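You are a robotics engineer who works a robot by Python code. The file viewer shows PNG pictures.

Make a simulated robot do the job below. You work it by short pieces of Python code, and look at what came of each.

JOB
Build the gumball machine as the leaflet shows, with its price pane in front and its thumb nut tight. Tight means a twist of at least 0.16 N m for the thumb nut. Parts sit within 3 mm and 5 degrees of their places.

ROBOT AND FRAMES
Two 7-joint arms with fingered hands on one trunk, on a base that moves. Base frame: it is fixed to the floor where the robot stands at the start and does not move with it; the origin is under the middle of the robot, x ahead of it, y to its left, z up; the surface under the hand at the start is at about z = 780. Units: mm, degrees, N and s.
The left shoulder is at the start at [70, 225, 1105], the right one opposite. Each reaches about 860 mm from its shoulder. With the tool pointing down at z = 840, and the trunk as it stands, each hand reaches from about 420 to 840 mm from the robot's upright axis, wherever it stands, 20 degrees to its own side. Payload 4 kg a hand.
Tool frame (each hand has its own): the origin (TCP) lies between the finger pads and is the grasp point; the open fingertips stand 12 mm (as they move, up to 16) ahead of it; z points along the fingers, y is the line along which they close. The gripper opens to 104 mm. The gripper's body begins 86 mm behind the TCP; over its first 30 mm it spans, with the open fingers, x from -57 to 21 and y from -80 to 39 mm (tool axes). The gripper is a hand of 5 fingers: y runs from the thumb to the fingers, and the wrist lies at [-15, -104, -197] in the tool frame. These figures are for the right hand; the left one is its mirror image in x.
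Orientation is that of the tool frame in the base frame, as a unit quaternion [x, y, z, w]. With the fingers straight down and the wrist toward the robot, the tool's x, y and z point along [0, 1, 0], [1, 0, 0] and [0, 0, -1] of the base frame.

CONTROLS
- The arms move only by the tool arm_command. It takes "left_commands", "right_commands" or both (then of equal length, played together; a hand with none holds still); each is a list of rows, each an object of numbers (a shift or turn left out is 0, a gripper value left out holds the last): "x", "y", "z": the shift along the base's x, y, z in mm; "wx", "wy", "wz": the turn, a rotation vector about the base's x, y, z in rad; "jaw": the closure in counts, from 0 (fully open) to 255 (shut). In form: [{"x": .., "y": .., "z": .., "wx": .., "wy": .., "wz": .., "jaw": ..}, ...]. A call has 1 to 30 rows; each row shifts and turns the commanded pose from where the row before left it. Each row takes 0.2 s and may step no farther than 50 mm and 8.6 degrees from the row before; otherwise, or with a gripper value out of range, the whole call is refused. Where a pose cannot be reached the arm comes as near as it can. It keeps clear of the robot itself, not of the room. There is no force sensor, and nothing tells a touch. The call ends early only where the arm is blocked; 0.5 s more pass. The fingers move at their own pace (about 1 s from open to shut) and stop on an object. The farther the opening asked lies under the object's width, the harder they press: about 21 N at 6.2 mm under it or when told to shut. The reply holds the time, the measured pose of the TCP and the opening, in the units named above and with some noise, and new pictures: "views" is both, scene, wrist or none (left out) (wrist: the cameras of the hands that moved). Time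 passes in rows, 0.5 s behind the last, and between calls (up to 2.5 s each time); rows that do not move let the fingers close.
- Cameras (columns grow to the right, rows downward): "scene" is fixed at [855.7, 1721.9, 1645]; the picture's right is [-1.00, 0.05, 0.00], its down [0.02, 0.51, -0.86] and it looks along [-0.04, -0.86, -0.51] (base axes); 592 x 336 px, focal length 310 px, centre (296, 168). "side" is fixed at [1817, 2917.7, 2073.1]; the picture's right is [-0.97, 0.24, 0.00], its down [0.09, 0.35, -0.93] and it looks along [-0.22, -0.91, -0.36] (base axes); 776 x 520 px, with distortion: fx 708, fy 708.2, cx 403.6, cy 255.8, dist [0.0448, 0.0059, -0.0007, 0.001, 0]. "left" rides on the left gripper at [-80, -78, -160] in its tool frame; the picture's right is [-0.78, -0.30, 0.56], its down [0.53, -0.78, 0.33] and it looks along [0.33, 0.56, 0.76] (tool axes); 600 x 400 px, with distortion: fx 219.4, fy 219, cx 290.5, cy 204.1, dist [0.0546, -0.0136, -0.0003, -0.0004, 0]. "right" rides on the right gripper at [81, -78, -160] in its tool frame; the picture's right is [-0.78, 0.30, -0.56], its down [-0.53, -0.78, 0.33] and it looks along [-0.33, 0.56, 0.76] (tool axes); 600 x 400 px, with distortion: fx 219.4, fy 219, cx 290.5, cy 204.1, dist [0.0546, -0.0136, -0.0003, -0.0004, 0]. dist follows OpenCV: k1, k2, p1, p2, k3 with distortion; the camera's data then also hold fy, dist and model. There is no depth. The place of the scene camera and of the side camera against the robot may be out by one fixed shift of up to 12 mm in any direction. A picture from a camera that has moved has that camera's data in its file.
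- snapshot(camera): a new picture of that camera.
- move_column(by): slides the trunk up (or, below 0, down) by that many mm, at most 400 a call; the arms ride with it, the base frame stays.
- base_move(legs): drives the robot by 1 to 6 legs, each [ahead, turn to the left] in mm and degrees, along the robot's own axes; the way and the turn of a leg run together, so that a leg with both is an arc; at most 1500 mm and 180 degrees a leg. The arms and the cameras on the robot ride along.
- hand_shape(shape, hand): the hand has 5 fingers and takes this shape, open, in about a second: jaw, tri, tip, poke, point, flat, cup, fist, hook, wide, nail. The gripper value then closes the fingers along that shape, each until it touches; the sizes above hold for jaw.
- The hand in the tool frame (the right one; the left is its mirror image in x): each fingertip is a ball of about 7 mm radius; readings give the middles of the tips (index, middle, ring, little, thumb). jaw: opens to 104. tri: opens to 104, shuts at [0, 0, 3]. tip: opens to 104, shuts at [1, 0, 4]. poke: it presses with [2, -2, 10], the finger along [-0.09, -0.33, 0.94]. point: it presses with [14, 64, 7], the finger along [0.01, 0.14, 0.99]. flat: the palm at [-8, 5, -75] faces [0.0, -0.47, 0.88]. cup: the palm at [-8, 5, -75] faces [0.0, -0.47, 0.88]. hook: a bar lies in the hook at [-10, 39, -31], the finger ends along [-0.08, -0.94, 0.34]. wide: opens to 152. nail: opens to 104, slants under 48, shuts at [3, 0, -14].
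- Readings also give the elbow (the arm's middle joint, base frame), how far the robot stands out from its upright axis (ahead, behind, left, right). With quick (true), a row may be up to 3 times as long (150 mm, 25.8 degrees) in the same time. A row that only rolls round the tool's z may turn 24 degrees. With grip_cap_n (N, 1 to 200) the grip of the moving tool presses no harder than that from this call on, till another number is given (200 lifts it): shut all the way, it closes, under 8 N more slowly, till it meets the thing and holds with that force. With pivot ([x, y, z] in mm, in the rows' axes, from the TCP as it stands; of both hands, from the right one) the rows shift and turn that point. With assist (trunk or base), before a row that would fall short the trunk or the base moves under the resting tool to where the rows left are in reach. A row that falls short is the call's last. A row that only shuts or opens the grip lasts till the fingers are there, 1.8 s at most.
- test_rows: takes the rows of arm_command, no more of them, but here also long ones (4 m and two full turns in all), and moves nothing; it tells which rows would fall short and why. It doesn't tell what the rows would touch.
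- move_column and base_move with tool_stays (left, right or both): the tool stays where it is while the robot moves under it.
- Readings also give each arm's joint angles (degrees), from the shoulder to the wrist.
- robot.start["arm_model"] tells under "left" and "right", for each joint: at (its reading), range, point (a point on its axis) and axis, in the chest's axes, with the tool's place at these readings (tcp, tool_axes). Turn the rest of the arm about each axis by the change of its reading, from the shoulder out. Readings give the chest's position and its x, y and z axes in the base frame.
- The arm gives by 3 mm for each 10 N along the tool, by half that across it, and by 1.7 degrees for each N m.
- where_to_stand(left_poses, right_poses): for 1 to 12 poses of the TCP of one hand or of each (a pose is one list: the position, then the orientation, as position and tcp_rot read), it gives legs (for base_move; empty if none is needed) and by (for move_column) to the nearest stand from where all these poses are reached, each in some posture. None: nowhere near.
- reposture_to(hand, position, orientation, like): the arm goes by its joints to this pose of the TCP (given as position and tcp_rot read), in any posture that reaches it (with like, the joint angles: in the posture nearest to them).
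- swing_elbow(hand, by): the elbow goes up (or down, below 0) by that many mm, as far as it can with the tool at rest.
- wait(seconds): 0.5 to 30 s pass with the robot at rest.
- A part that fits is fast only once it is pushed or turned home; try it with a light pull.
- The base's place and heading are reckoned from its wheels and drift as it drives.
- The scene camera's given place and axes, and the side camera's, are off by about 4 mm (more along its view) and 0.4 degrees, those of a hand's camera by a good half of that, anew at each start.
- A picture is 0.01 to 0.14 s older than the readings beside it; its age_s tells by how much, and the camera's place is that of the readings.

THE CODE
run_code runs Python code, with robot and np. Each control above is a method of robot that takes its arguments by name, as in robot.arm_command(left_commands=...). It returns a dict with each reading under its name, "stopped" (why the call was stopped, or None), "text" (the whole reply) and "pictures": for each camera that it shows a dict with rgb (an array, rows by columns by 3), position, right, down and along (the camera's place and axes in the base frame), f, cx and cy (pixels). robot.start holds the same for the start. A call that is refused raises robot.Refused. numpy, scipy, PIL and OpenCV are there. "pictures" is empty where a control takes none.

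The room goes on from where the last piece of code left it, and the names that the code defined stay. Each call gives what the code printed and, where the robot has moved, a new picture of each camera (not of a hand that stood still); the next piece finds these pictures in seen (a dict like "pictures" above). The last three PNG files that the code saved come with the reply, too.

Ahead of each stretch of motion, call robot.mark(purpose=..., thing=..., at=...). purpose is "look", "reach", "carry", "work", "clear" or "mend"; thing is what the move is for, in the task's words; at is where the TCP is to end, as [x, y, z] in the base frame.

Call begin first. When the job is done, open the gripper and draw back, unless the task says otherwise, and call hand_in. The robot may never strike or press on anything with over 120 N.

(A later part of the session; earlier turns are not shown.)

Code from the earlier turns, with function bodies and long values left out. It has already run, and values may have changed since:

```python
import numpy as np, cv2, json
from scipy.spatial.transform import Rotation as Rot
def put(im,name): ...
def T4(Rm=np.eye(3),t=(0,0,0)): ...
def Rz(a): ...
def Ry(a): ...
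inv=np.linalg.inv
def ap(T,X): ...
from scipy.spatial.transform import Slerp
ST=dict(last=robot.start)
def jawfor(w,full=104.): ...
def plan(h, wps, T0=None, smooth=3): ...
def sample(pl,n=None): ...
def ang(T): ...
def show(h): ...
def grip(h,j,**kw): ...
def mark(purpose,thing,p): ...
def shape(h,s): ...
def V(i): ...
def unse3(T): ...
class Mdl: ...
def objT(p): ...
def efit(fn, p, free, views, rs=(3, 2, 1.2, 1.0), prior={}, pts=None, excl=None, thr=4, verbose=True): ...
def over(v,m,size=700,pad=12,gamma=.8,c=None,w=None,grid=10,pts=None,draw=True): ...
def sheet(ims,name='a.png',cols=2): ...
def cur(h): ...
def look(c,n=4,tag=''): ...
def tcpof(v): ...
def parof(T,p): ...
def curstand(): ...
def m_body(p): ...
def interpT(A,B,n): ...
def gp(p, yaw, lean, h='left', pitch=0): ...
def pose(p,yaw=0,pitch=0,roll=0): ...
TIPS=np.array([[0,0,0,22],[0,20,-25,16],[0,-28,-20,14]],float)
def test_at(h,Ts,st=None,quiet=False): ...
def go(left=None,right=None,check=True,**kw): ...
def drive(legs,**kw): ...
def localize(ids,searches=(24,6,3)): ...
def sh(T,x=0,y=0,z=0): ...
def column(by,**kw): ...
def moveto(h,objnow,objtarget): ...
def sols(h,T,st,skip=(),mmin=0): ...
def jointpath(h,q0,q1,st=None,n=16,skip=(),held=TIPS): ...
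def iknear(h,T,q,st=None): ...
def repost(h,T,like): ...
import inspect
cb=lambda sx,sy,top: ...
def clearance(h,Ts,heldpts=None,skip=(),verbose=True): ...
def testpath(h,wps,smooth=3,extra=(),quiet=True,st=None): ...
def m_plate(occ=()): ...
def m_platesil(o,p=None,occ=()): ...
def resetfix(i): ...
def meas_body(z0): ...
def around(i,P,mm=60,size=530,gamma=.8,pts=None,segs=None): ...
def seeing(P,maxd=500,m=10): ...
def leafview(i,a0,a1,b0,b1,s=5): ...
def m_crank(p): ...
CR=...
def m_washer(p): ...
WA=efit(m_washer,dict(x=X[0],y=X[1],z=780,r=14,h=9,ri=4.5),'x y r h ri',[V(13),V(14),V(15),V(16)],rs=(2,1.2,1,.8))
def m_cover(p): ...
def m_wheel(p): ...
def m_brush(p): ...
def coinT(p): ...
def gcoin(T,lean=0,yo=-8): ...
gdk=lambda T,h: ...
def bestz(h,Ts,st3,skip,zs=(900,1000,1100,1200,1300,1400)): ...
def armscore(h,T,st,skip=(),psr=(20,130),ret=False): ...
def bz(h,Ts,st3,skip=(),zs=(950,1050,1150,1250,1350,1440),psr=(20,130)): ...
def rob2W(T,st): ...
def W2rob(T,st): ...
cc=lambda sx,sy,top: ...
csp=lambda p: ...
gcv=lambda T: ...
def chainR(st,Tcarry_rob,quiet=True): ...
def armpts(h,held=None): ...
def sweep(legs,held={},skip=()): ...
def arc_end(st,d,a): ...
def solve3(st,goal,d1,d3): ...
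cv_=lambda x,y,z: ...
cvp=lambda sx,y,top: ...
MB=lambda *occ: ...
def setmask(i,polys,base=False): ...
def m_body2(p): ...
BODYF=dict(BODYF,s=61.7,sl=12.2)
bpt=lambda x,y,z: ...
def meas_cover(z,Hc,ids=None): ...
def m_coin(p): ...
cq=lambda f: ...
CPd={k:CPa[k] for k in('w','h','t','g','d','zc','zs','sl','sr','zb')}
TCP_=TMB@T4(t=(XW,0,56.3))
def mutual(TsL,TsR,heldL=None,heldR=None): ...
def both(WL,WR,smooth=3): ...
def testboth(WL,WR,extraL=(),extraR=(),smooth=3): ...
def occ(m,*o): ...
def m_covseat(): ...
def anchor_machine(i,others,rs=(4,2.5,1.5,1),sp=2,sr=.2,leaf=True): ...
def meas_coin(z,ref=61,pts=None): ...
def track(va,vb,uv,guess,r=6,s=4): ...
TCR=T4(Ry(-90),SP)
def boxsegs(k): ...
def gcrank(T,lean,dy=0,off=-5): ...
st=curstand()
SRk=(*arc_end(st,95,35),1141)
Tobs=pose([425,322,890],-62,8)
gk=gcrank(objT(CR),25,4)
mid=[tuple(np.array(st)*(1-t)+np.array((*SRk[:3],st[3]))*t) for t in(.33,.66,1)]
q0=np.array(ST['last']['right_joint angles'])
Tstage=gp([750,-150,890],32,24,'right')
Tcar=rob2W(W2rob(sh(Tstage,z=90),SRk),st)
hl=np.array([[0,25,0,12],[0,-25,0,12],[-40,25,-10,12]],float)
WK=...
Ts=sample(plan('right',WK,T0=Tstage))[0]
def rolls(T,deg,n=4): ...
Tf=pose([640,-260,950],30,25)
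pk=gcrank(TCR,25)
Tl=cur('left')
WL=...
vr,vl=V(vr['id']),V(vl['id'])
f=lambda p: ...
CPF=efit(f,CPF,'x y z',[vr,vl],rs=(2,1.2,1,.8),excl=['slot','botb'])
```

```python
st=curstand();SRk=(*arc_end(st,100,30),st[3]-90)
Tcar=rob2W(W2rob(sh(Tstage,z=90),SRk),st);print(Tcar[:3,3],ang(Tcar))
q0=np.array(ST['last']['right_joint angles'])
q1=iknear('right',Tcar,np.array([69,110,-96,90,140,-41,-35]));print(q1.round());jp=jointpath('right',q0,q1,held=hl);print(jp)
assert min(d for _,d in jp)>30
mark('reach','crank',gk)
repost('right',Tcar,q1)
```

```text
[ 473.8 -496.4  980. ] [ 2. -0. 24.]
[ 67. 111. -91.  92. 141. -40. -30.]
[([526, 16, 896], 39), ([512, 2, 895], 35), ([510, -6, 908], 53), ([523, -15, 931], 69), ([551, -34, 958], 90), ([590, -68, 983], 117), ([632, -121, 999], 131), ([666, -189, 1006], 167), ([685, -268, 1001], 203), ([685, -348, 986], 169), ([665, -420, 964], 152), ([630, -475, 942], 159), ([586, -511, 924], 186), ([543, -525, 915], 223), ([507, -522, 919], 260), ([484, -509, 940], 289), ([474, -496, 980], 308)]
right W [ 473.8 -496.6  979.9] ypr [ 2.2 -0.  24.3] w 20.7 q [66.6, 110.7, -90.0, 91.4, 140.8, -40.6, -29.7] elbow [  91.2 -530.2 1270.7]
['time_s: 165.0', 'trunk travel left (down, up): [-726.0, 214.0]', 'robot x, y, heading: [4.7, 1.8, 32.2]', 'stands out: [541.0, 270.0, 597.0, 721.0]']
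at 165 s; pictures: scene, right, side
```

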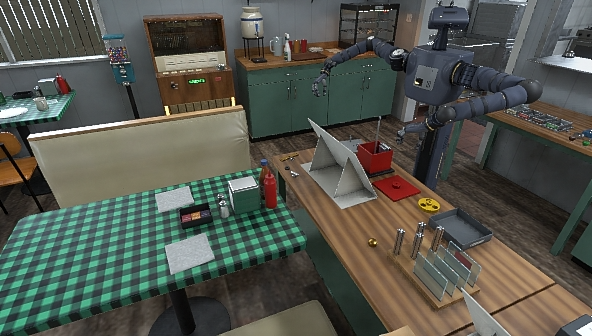

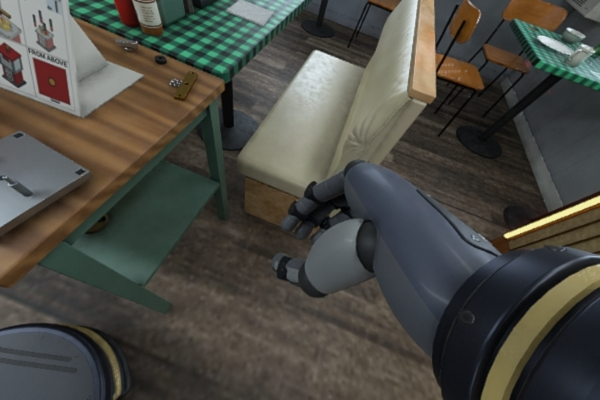

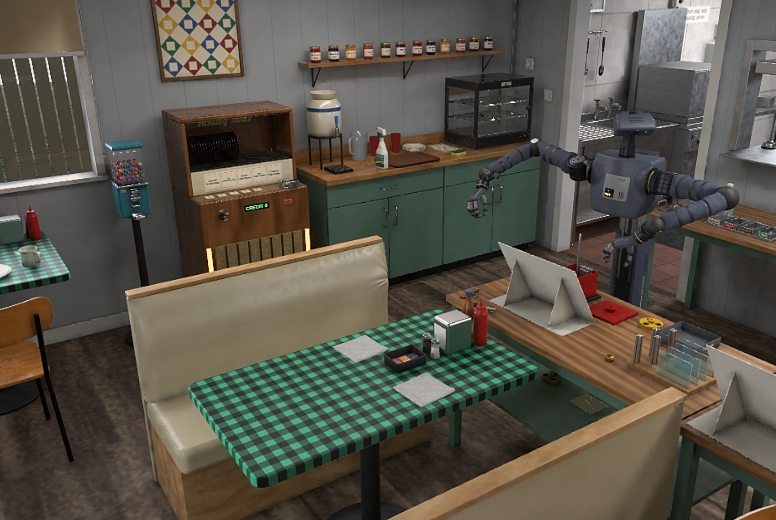

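```python
ok=test_at('right',[Tstage]+[w[0] for w in WK[:3]]+[gk,sh(gk,z=50,y=-20),WK[1][0],WK[0][0],Tstage],SRk)
sweep([[100,30]])
assert ok
shape('right','tri')
drive([[100,30]])
column(-90)
vl=look('left',4,'stand 3');vr=look('right',4,'stand 3')
localize([vl['id'],vr['id']])
show('left');show('right')
sheet([V(vl['id'])['rgb'],V(vr['id'])['rgb']],'a.png')
```

```text
right every row is in reach
[100, 30] {'left': 85, 'right': 112} edge 259 -> [91. 49.] 41.6
right tri 96.6 [[8.7, 57.0, 3.1], [-8.8, 56.8, 4.1], [-25.2, -8.1, -51.6], [-36.1, -8.8, -57.2], [0.1, -58.8, 2.5]]
time_s: 168.2
 ['trunk travel left (down, up): [-724.0, 216.0]', 'robot x, y, heading: [70.0, 75.1, 62.8]', 'stands out: [542.0, 270.0, 598.0, 721.0]']
stand [  91.9   49.7   42.1 1228.7]
column [  90.4   48.4   42.1 1136.1] [-634.0, 306.0]
view 71 left stand 3
view 72 right stand 3
shift [-1.0, -2.19, -0.41] +- [0.52, 0.53, 0.05] n [266, 230] med 0.02 fix [[-0.12, -0.3, -0.12, 0.09, -0.0, -0.02], [-0.2, 0.08, 0.29, -0.02, -0.02, 0.0]] stand [  88.6   49.2   41.7 1136.1]
left W [294.5 535.9 889.1] ypr [-31.8   8.1  -0. ] w 57.8 q [105.8, 67.1, -121.9, 107.1, -49.1, 39.8, 120.6] elbow [-101.2  581.2 1166. ]
right W [ 749.5 -149.2  891.1] ypr [32.3 -0.  24.1] w 102.2 q [65.3, 110.9, -88.9, 91.4, 141.2, -40.7, -29.8] elbow [ 435.  -364.4 1179.8]
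at 170 s; pictures: scene, right, left, side, a.png
```

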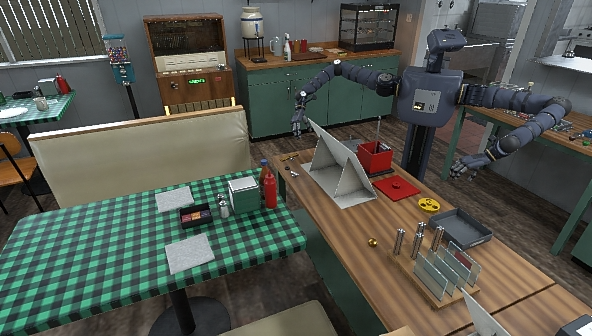

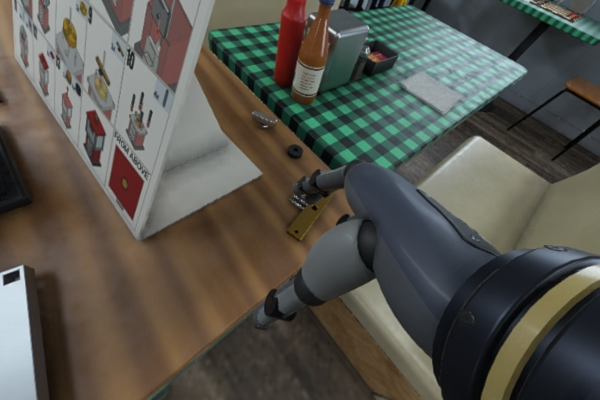

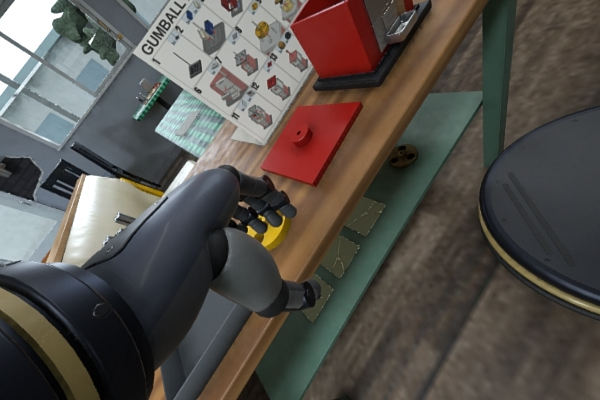

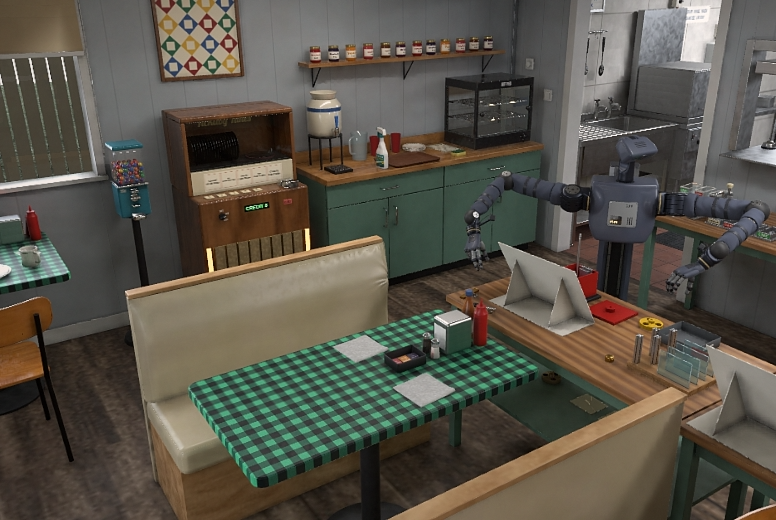

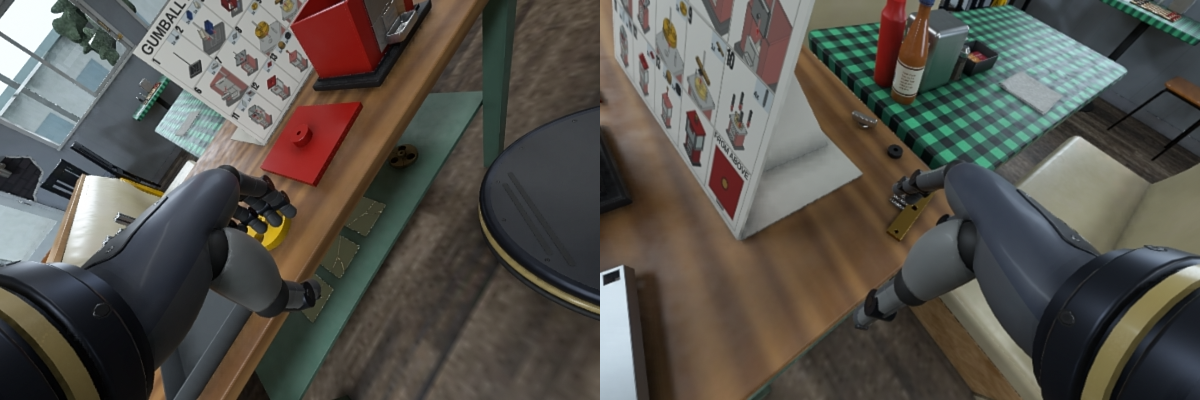

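```python
CR2=efit(m_crank,CR,'x y yaw r hh t L H',[V(13),V(14),V(15),V(16),V(72)],rs=(1.5,1.2,1,.8),prior=dict(t=1,hh=2,H=1.5,L=2,r=1.5))
WA2=efit(m_washer,WA,'x y',[V(72)],rs=(2,1.2,1,.8))
sheet([over(V(72),m_crank(CR2),size=600,pad=8),over(V(72),m_crank(CR2),size=600,pad=8,draw=False)],'a.png')
gk=gcrank(objT(CR2),25,3)
WK=[(gp([865,-95,870],33,25,'right'),42,jawfor(60)),(gp([925,-5,850],33,25,'right'),40,jawfor(36)),(sh(gk,z=36,y=-12,x=6),30,jawfor(32)),(sh(gk,z=18),16,None)]
ok,Ts=testpath('right',WK,quiet=False,extra=[gk]);clearance('right',Ts,TIPS[:,:3],skip=('bench',));print([int(armscore('right',T,curstand(),('bench',),psr=(70,125))) for T in Ts])
```

```text
x=906.49(0.07) y=87.53(0.13) yaw=29.50(0.28) r=9.97(0.08) hh=8.57(0.16) t=8.33(0.14) L=44.48(0.26) H=23.78(0.12)
   n/medres: [(13, 82, 0.23), (14, 72, 0.29), (15, 85, 0.17), (16, 91, 0.35), (72, 81, 0.35)]
x=913.94(0.16) y=3.09(0.15)
   n/medres: [(72, 73, 0.14)]
right every row is in reach
hand [136, 134, 131, 124, 100, 74, 51, 38, 31, 30, 31, 33, 33]
held [141, 140, 140, 142, 125, 110, 103, 105, 101, 96, 87, 79, 77]
[34, 36, 33, 46, 42, 35, 30, 25, 25, 27, 28, 26, 26]
at 170 s; pictures: scene, side, a.png
```

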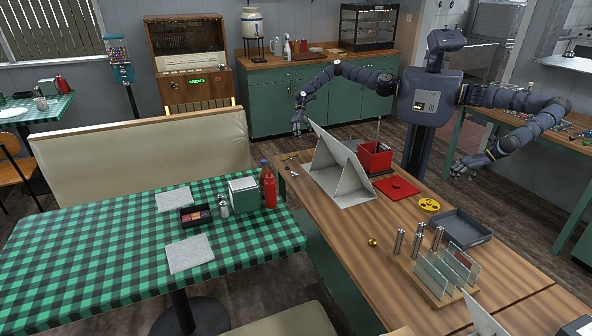

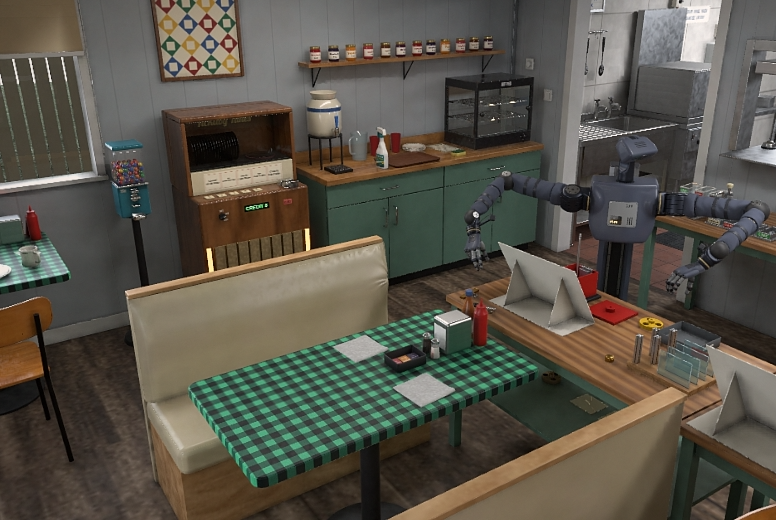

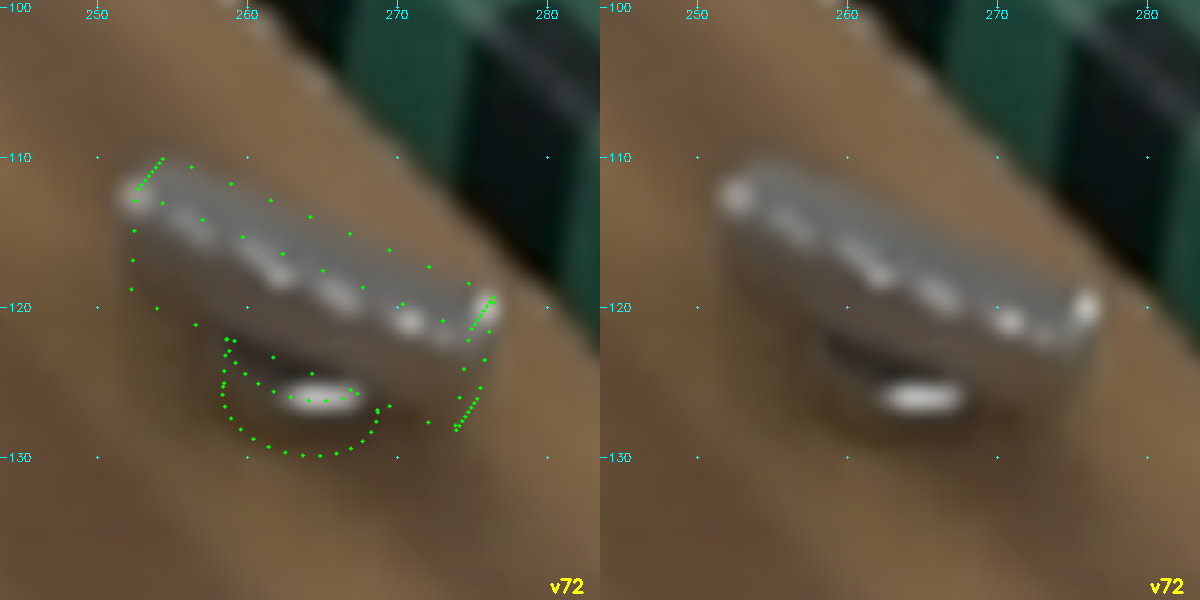

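```python
mark('reach','crank',gk)
go(right=WK)
v=look('right',8,'over crank')
tp=ap(tcpof(v),np.array(ST['last']['right_fingertips']))
sheet([over(v,m_crank(CR2),size=800,pad=22,pts=tp),over(v,m_crank(CR2),size=800,pad=8,draw=False)],'a.png')
```

```text
right W [910.1  82.7 817.8] ypr [32.5 -0.2 25.1] w 32.6 q [70.8, 61.6, -88.3, 47.7, 130.6, -41.0, -18.4] elbow [ 600.3 -169.9 1080.5]
   err [0.1 0.6 0.2] [0.  0.2 0.1] rows 12
view 73 right over crank
at 173 s; pictures: scene, right, side, a.png
```

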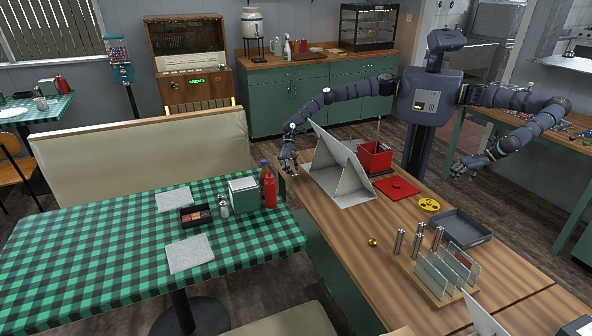

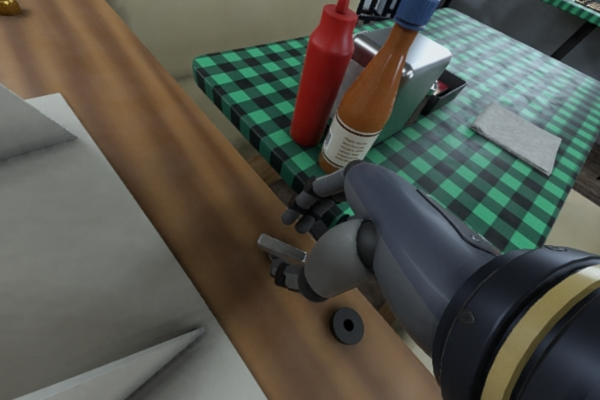

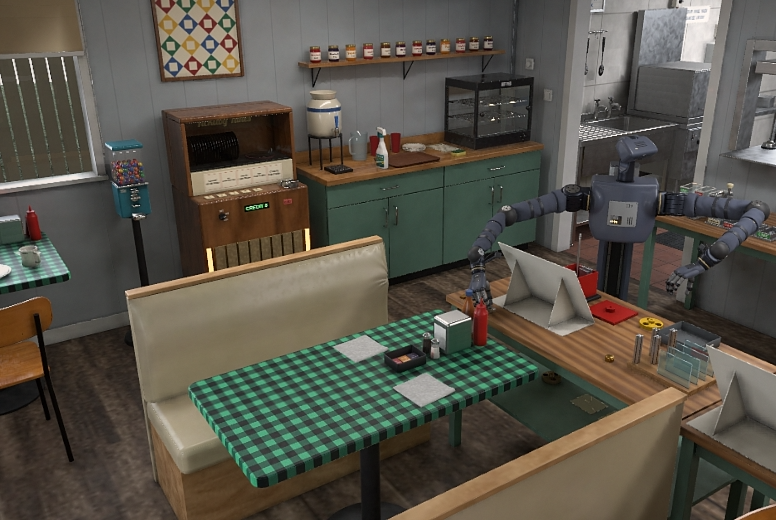

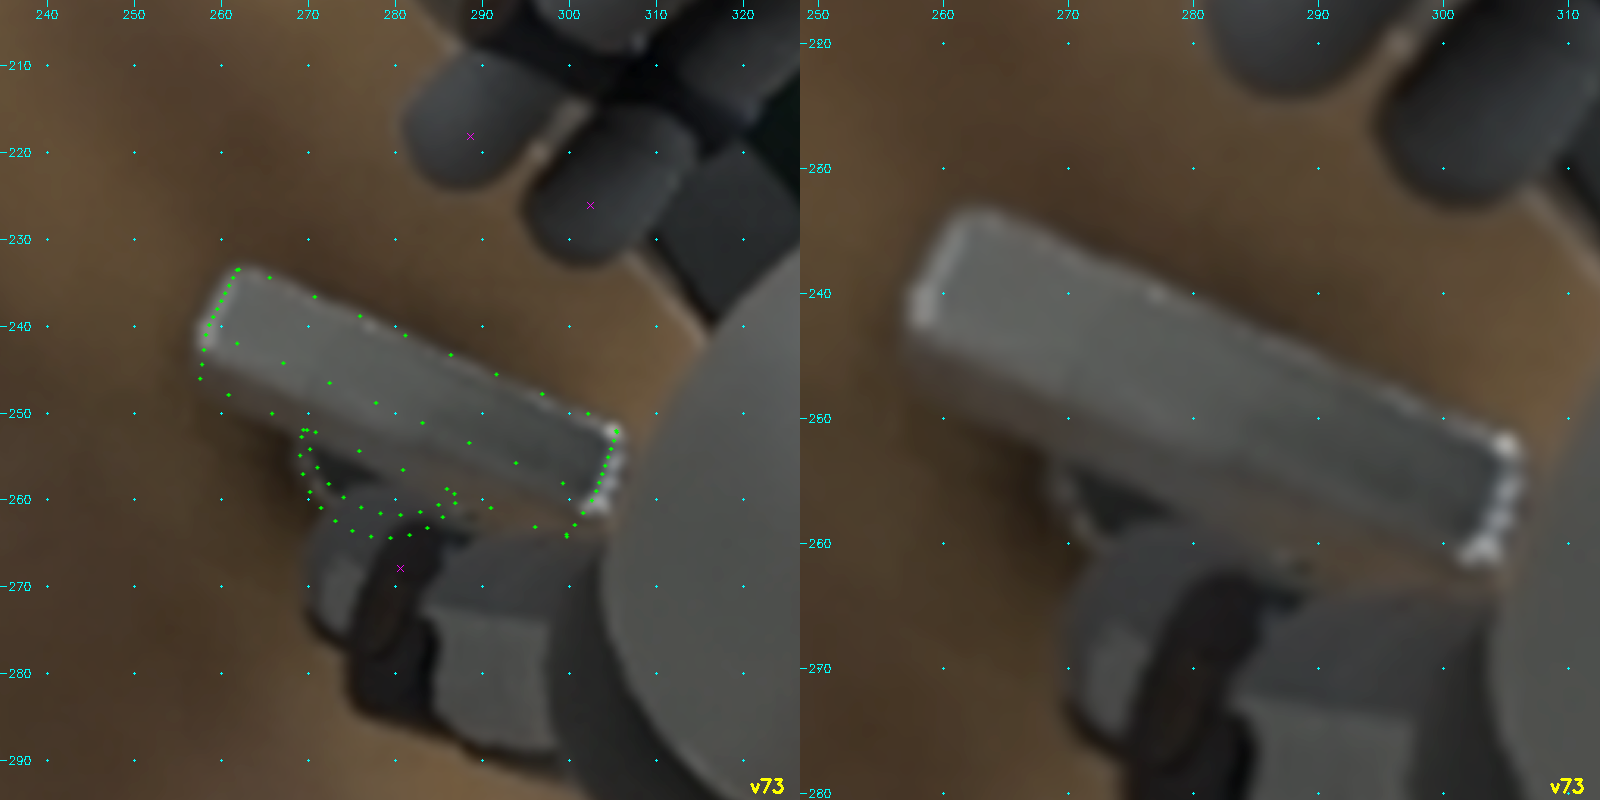

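```python
def m_crank(p):
    m=Mdl();m.T=objT(p);r=p['r'];h=p['hh'];e=p.get('e',1.5)
    m.circ((0,0,h),r,28,tag='hubtop');m.circ((0,0,0),r,28,tag='hubbot');m.sil((0,0,0),(0,0,h),r,4,'hubsil');m.cyl(0,0,r,0,h)
    a,b,z0,z1=p['t']/2-e,p['L']/2-e,p['b0']+e,p['H']-e;m.solid(-a-e*.6,a+e*.6,-b-e*.6,b+e*.6,z0-e*.6,z1+e*.6)
    for i in(-1,1):
        for z in(z0,z1): m.sil((i*a,-b,z),(i*a,b,z),e,8,'barL');m.sil((-a,i*b,z),(a,i*b,z),e,3,'barS')
        for j in(-1,1): m.sil((i*a,j*b,z0),(i*a,j*b,z1),e,3,'barV')
    return m.fin()
setmask(73,[[(281,200),(281,226),(300,236),(312,236),(318,244),(307,262),(290,264),(282,257),(270,259),(266,275),(300,310),(600,400),(600,200),(350,150)]])
v=V(73);WA3=efit(m_washer,WA2,'x y',[v],rs=(2,1.2,1,.8));print(WA)
CR3=efit(m_crank,dict(CR2,t=11.5,L=46,b0=10,hh=9.5,H=24,e=1.5),'x y yaw r hh t L H b0',[V(13),V(14),V(15),V(16),V(72),v],rs=(1.2,1,.8),prior=dict(t=1,hh=1,H=1,L=1.5,r=1,b0=1))
CR4=efit(m_crank,CR3,'x y yaw',[v],rs=(1.2,1,.8))
sheet([over(V(i),m_crank(CR3 if i!=73 else CR4),size=530,pad=6) for i in(13,14,16,72,73)]+[over(v,m_washer(WA3),size=530,pad=6)],'a.png',3)
```

```text
x=913.63(0.08) y=1.19(0.07)
   n/medres: [(73, 38, 0.12)]
{'x': 913.5722728565556, 'y': 1.9521262743877361, 'z': 780, 'r': 13.719678389557677, 'h': 9.425137276499749, 'ri': 3.9835334478757316}
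x=906.56(0.06) y=87.49(0.09) yaw=29.15(0.24) r=10.01(0.07) hh=8.68(0.17) t=10.02(0.14) L=46.73(0.21) H=23.46(0.11) b0=10.55(0.21)
   n/medres: [(13, 69, 0.24), (14, 64, 0.38), (15, 74, 0.2), (16, 76, 0.24), (72, 77, 0.25), (73, 31, 0.14)]
x=906.49(0.11) y=87.46(0.14) yaw=29.12(0.60)
   n/medres: [(73, 31, 0.12)]
at 173 s; pictures: a.png
```

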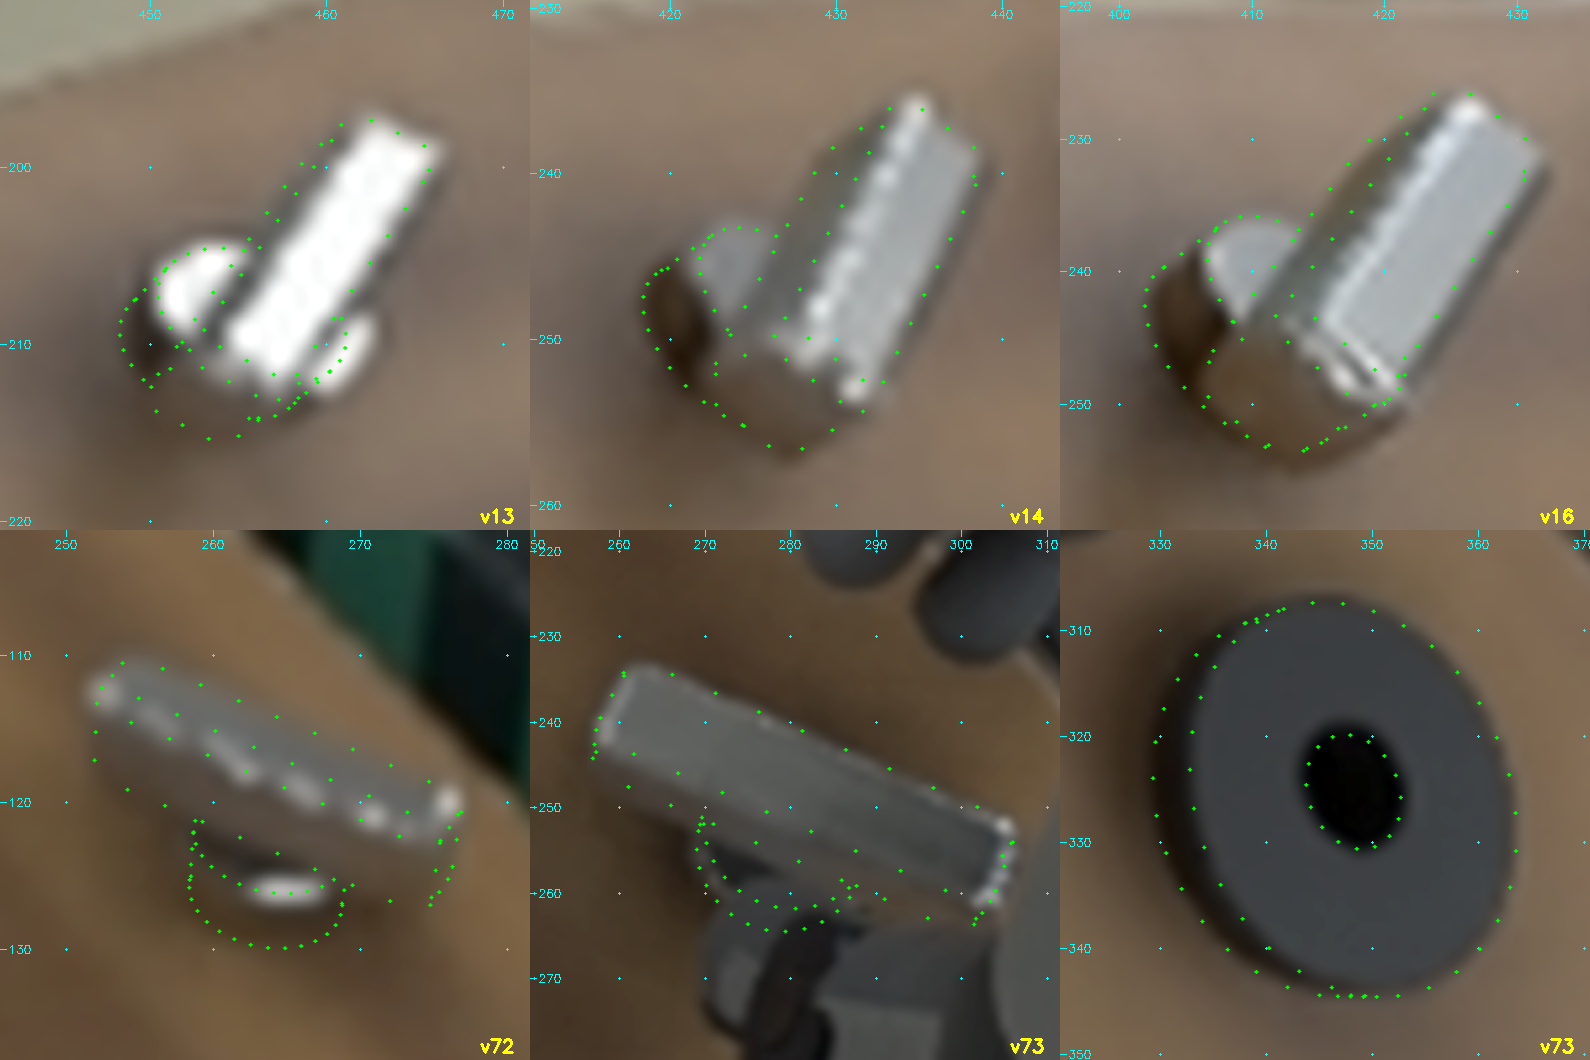

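```python
gk=sh(gcrank(objT(CR4),25,0),z=0.7)
go(right=[(moveto('right',tcpof(v),gk),9,jawfor(26))],smooth=2)
r=grip('right',jawfor(3),grip_cap_n=18)
v=look('right',8,'crank gripped')
tp=ap(tcpof(v),np.array(ST['last']['right_fingertips']));print(ap(inv(objT(CR4)),tp).round(1))
sheet([over(v,m_crank(CR4),size=800,pad=12,pts=tp),over(v,m_crank(CR4),size=800,pad=12,draw=False)],'a.png')
```

```text
right W [910.4  81.5 799.6] ypr [29.3  0.  24.8] w 24.5 q [68.8, 62.0, -88.9, 49.7, 129.5, -36.0, -15.0] elbow [ 602.6 -172.8 1075.6]
   err [ 0.7 -0.3 -0.7] [-0.2 -0.1  0.2] rows 3
right W [910.4  81.3 799.7] ypr [29.3  0.1 24.7] w 8.6 q [68.8, 62.0, -88.9, 49.7, 129.5, -36.0, -15.0] elbow [ 601.2 -175.3 1076.2]
   tips [[8.7, 10.1, 4.1], [-9.1, 13.0, 3.5], [-25.2, -7.0, -60.3], [-36.1, -7.1, -67.2], [0.7, -10.1, 1.4]]
view 74 right crank gripped
[[ 10.5   2.4  19.6]
 [ 13.5 -14.   12.7]
 [ -6.5 -55.4  63.9]
 [ -6.5 -68.2  65.6]
 [ -9.7  -6.1  18.7]]
at 175 s; pictures: scene, right, side, a.png
```

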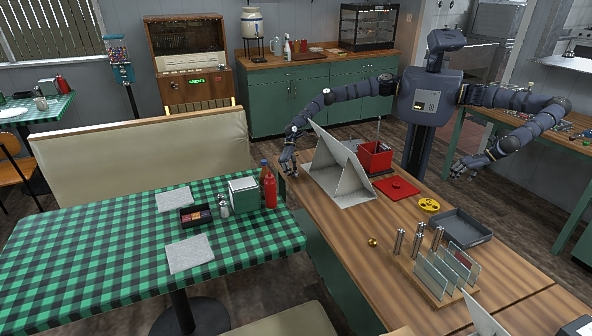

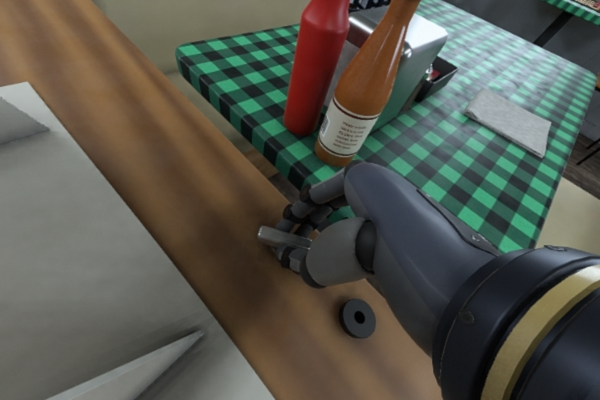

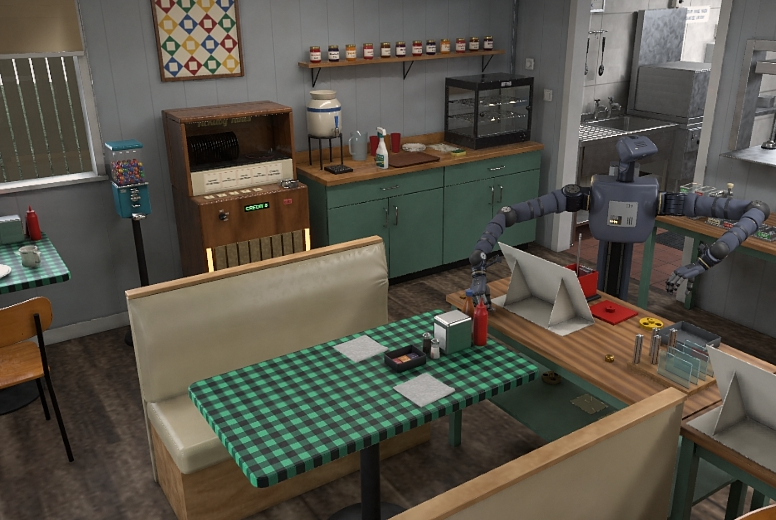

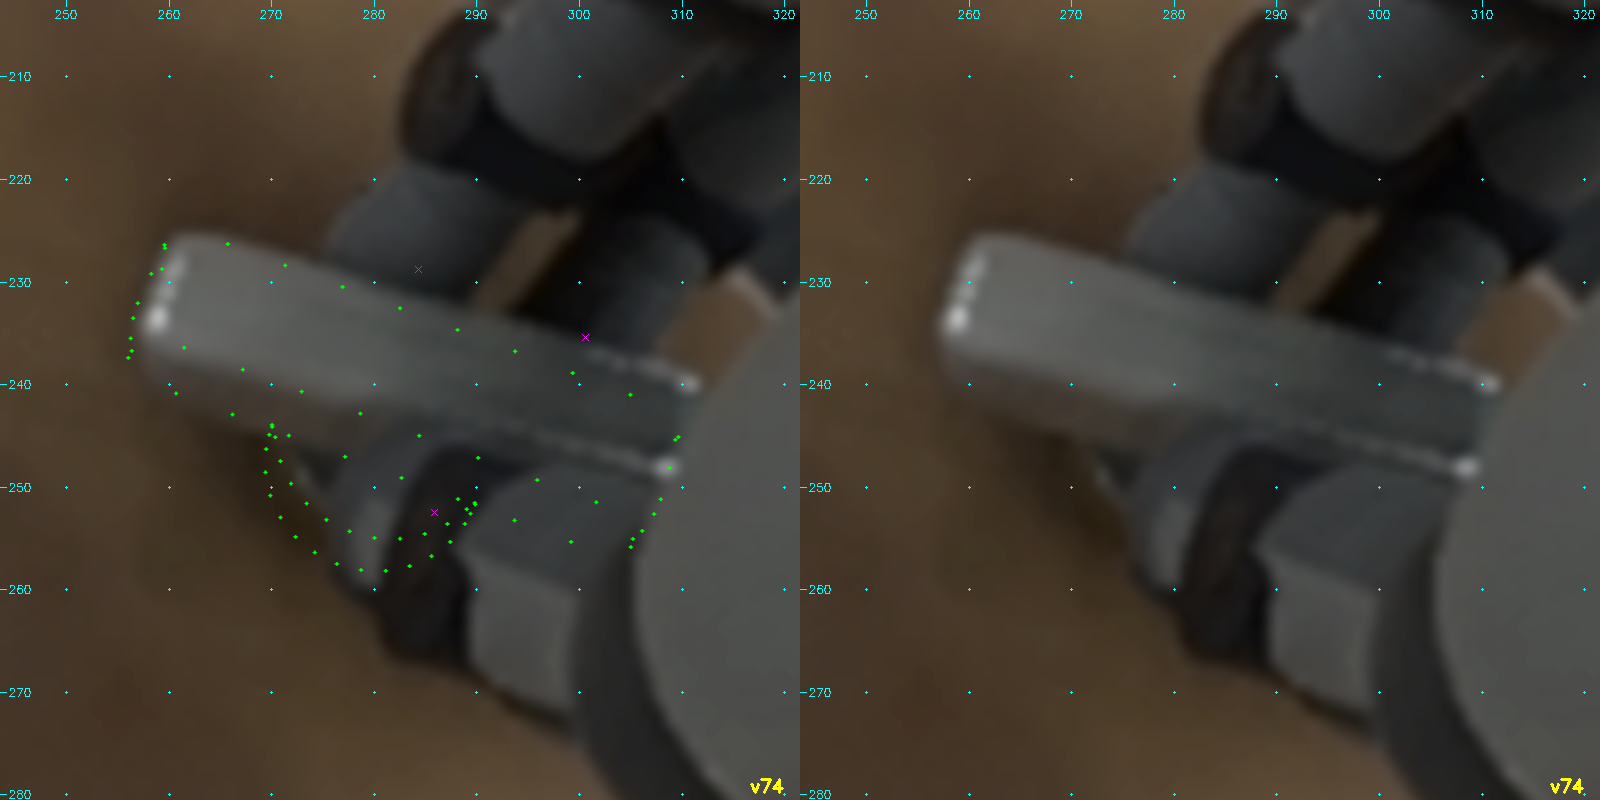

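```python
setmask(74,[[(274,200),(274,226),(312,238),(312,250),(290,245),(282,243),(274,248),(274,262),(300,310),(600,400),(600,200),(350,150)]])
v=V(74)
CR5=efit(m_crank,dict(CR4,yaw=35,x=908.5,t=11),'x y yaw',[v],rs=(2,1.2,1,.8))
HCR=inv(tcpof(v))@objT(CR5)
SP=ap(coinT(CPF),np.array([[-6,0,23.]]))[0];TCR=T4(Ry(-90),SP);pk=TCR@inv(HCR);print(pk[:3,3],pk[:3,:3].round(2))
SR3=curstand();SH3=(*arc_end(SR3,-100,-30),SR3[3]);print(np.round(SH3))
Tc=cur('right');Tst=gp([700,-135,890],30,22,'right')
WO=[(sh(Tc,z=18),12,None),(sh(Tc,z=38,y=-14,x=6),25,None),(gp([925,-5,850],33,25,'right'),35,None),(gp([865,-95,870],33,25,'right'),42,None),(Tst,42,None)]
ok,Ts=testpath('right',WO,quiet=False);clearance('right',Ts,TIPS[:,:3],skip=('bench',))
def midrot(A,B,t,p): return T4(interpT(A,B,t)[:3,:3],p)
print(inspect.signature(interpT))
WP=[(midrot(Tst,pk,.45,[500,-50,925]),45,None),(midrot(Tst,pk,.85,[378,95,900]),42,None),(sh(pk,x=-38,y=-12),25,None),(sh(pk,x=-22),12,None)]
mid=[tuple(np.array(SR3)*(1-t)+np.array(SH3)*t) for t in(.33,.66,1)]
test_at('right',[w[0] for w in WO]+[Tst]*3+[w[0] for w in WP]+[sh(pk,x=3),sh(pk,x=-40)],[None]*5+mid+[SH3]*6)
Ts=sample(plan('right',WP,T0=Tst))[0];clearance('right',Ts,ap(HCR,np.array([[0,0,0.],[0,23,15],[0,-23,15]])));print([int(armscore('right',T,SH3,psr=(20,125))) for T in Ts])
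```

```text
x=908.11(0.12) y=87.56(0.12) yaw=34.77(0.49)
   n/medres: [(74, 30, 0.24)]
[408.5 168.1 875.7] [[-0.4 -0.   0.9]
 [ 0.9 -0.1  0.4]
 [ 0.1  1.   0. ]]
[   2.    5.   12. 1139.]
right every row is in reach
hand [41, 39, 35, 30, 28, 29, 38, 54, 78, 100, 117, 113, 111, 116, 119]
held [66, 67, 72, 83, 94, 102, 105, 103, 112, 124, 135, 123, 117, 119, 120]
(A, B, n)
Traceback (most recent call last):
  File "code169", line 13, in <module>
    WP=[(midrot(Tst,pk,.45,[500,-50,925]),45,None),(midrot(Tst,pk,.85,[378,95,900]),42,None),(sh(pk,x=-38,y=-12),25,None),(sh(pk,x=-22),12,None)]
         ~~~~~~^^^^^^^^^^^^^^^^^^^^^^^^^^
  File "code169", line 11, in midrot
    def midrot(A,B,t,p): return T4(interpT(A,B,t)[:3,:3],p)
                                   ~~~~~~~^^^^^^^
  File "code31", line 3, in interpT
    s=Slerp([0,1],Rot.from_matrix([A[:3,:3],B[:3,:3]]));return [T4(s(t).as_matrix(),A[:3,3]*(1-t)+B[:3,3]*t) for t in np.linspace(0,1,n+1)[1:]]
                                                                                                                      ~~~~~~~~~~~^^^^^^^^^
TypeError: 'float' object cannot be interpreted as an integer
at 175 s; pictures: scene, side
```

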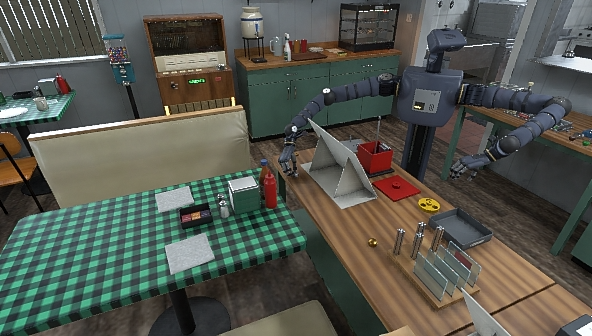

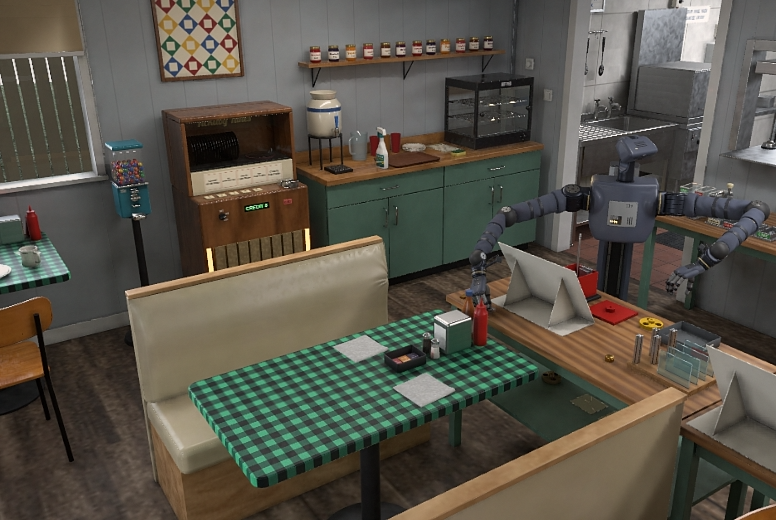

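```python
def midrot(A,B,t,p): return T4(Slerp([0,1],Rot.from_matrix([A[:3,:3],B[:3,:3]]))(t).as_matrix(),p)
for t1,p1,t2,p2 in((.45,[500,-50,925],.85,[378,95,900]),(.6,[540,-40,920],.95,[385,90,895]),(.7,[560,-60,930],1,[390,80,895])):
    WP=[(midrot(Tst,pk,t1,p1),45,None),(midrot(Tst,pk,t2,p2),42,None),(sh(pk,x=-38,y=-12),25,None),(sh(pk,x=-22),12,None)]
    mid=[tuple(np.array(SR3)*(1-t)+np.array(SH3)*t) for t in(.33,.66,1)]
    test_at('right',[w[0] for w in WO]+[Tst]*3+[w[0] for w in WP]+[sh(pk,x=3),sh(pk,x=-40)],[None]*5+mid+[SH3]*6)
    Ts=sample(plan('right',WP,T0=Tst))[0];clearance('right',Ts,ap(HCR,np.array([[0,0,0.],[0,23,15],[0,-23,15]])));print([int(armscore('right',T,SH3,psr=(20,125))) for T in Ts])
```

```text
right every row is in reach
hand [119, 118, 118, 124, 106, 82, 69, 66, 68, 76, 77, 77, 76, 66, 54, 44, 38, 36, 36]
held [90, 92, 89, 95, 105, 96, 81, 71, 63, 61, 52, 32, 31, 34, 38, 39, 34, 27, 25]
[47, 50, 56, 42, 30, 20, 12, 6, 4, 5, 9, 15, 22, 21, 25, 27, 28, 29, 29]
right every row is in reach
hand [119, 118, 116, 119, 116, 105, 86, 68, 53, 42, 39, 55, 54, 61, 55, 48, 42, 38, 36, 36]
held [90, 91, 87, 83, 84, 88, 95, 103, 92, 77, 66, 58, 32, 25, 27, 34, 38, 34, 28, 25]
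[47, 50, 58, 47, 38, 30, 24, 19, 16, 15, 15, 19, 24, 31, 27, 26, 28, 28, 29, 29]
right every row is in reach
hand [119, 118, 118, 121, 127, 116, 107, 95, 80, 66, 54, 41, 31, 40, 48, 51, 50, 49, 44, 41, 37, 36, 36]
held [90, 91, 90, 86, 85, 87, 92, 95, 102, 111, 111, 93, 76, 67, 48, 26, 28, 28, 34, 37, 34, 27, 25]
[47, 49, 56, 51, 43, 36, 30, 26, 22, 21, 20, 20, 21, 23, 27, 33, 30, 28, 28, 27, 28, 29, 29]
at 175 s; pictures: scene, side
```

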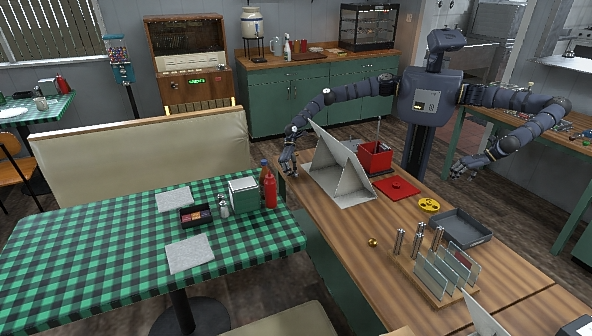

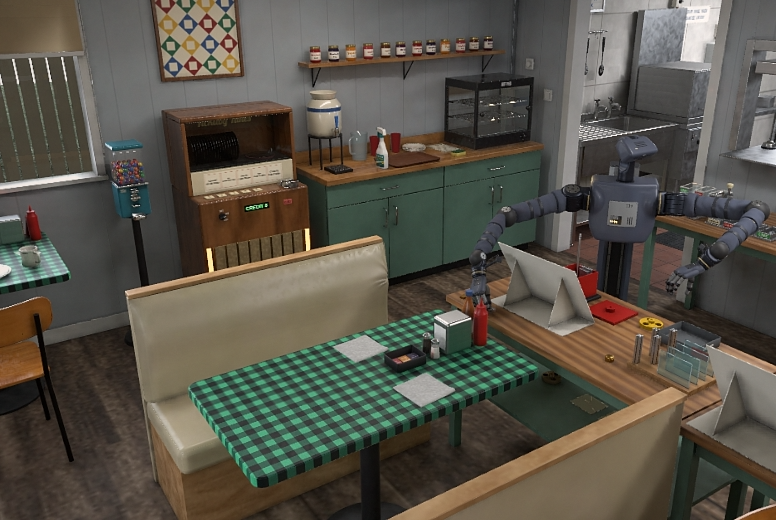

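```python
import inspect
mark('carry','crank',pk)
r=go(right=WO)
show('right')
v=look('right',4,'crank lifted')
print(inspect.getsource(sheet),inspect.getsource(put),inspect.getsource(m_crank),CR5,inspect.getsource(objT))
put(over(v,m_crank(CR5) if False else m_crank({**CR5,**parof(cur('right')@HCR,CR5)}),pad=40),'a.png') if False else None
```

```text
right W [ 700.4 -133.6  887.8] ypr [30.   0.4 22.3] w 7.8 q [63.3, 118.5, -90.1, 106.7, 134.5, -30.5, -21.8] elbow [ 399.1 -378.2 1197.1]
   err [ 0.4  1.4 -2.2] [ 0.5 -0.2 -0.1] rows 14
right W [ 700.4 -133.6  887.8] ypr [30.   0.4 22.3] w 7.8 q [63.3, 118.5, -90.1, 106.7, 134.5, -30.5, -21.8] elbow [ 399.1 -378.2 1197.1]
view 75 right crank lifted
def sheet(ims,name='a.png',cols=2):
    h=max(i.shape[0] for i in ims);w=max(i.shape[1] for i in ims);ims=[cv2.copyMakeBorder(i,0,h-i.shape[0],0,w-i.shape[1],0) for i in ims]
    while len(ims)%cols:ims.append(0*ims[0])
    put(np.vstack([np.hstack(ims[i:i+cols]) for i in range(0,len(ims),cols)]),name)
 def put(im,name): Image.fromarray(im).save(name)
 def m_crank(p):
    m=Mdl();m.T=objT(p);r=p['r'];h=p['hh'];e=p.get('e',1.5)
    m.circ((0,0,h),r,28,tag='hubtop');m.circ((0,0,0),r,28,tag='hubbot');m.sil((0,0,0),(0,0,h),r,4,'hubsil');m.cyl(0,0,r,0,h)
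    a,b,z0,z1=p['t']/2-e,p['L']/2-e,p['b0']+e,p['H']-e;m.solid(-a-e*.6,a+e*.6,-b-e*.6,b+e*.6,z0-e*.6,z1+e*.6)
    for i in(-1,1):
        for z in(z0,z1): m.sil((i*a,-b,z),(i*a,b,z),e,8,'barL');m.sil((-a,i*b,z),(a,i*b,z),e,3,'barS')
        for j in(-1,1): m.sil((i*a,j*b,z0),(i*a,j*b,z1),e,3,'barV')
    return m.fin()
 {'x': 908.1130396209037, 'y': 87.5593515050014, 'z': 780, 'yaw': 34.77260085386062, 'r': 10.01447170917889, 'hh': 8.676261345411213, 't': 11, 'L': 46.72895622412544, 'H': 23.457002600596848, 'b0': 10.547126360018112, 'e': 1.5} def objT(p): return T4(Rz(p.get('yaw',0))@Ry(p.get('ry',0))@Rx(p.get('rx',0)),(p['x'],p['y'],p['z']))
at 179 s; pictures: scene, right, side
```

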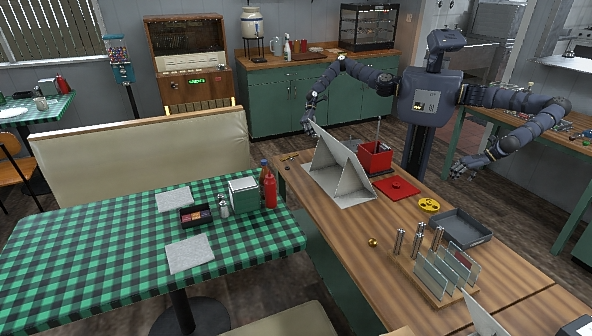

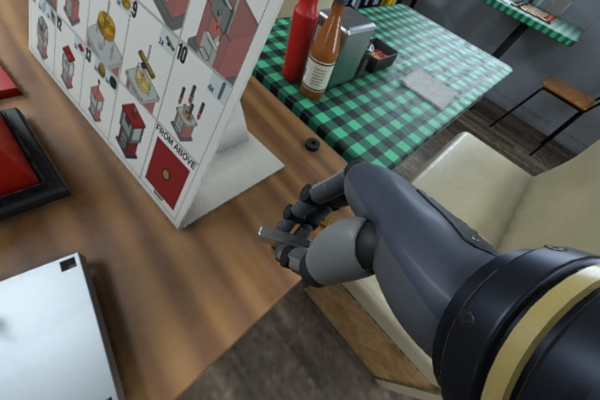

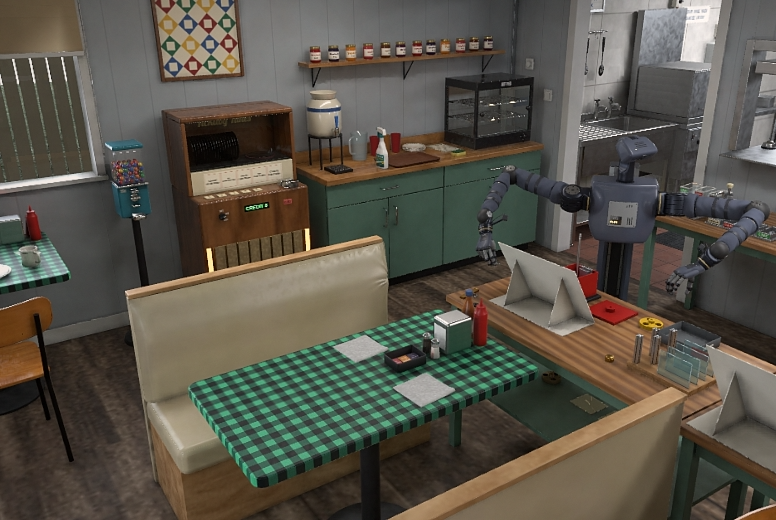

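```python
v=V(75);pc=parof(cur('right')@HCR,CR5);print(pc)
sheet([over(v,m_crank(pc),pad=20),over(v,m_crank(pc),pad=20,draw=False)])
```

```text
{'x': np.float64(698.5651114315348), 'y': np.float64(-128.0949519007568), 'z': np.float64(867.8350800395211), 'yaw': np.float64(35.35092494537163), 'r': 10.01447170917889, 'hh': 8.676261345411213, 't': 11, 'L': 46.72895622412544, 'H': 23.457002600596848, 'b0': 10.547126360018112, 'e': 1.5, 'ry': np.float64(-0.0919064442848508), 'rx': np.float64(-2.4467346996479384)}
at 179 s; pictures: a.png
```

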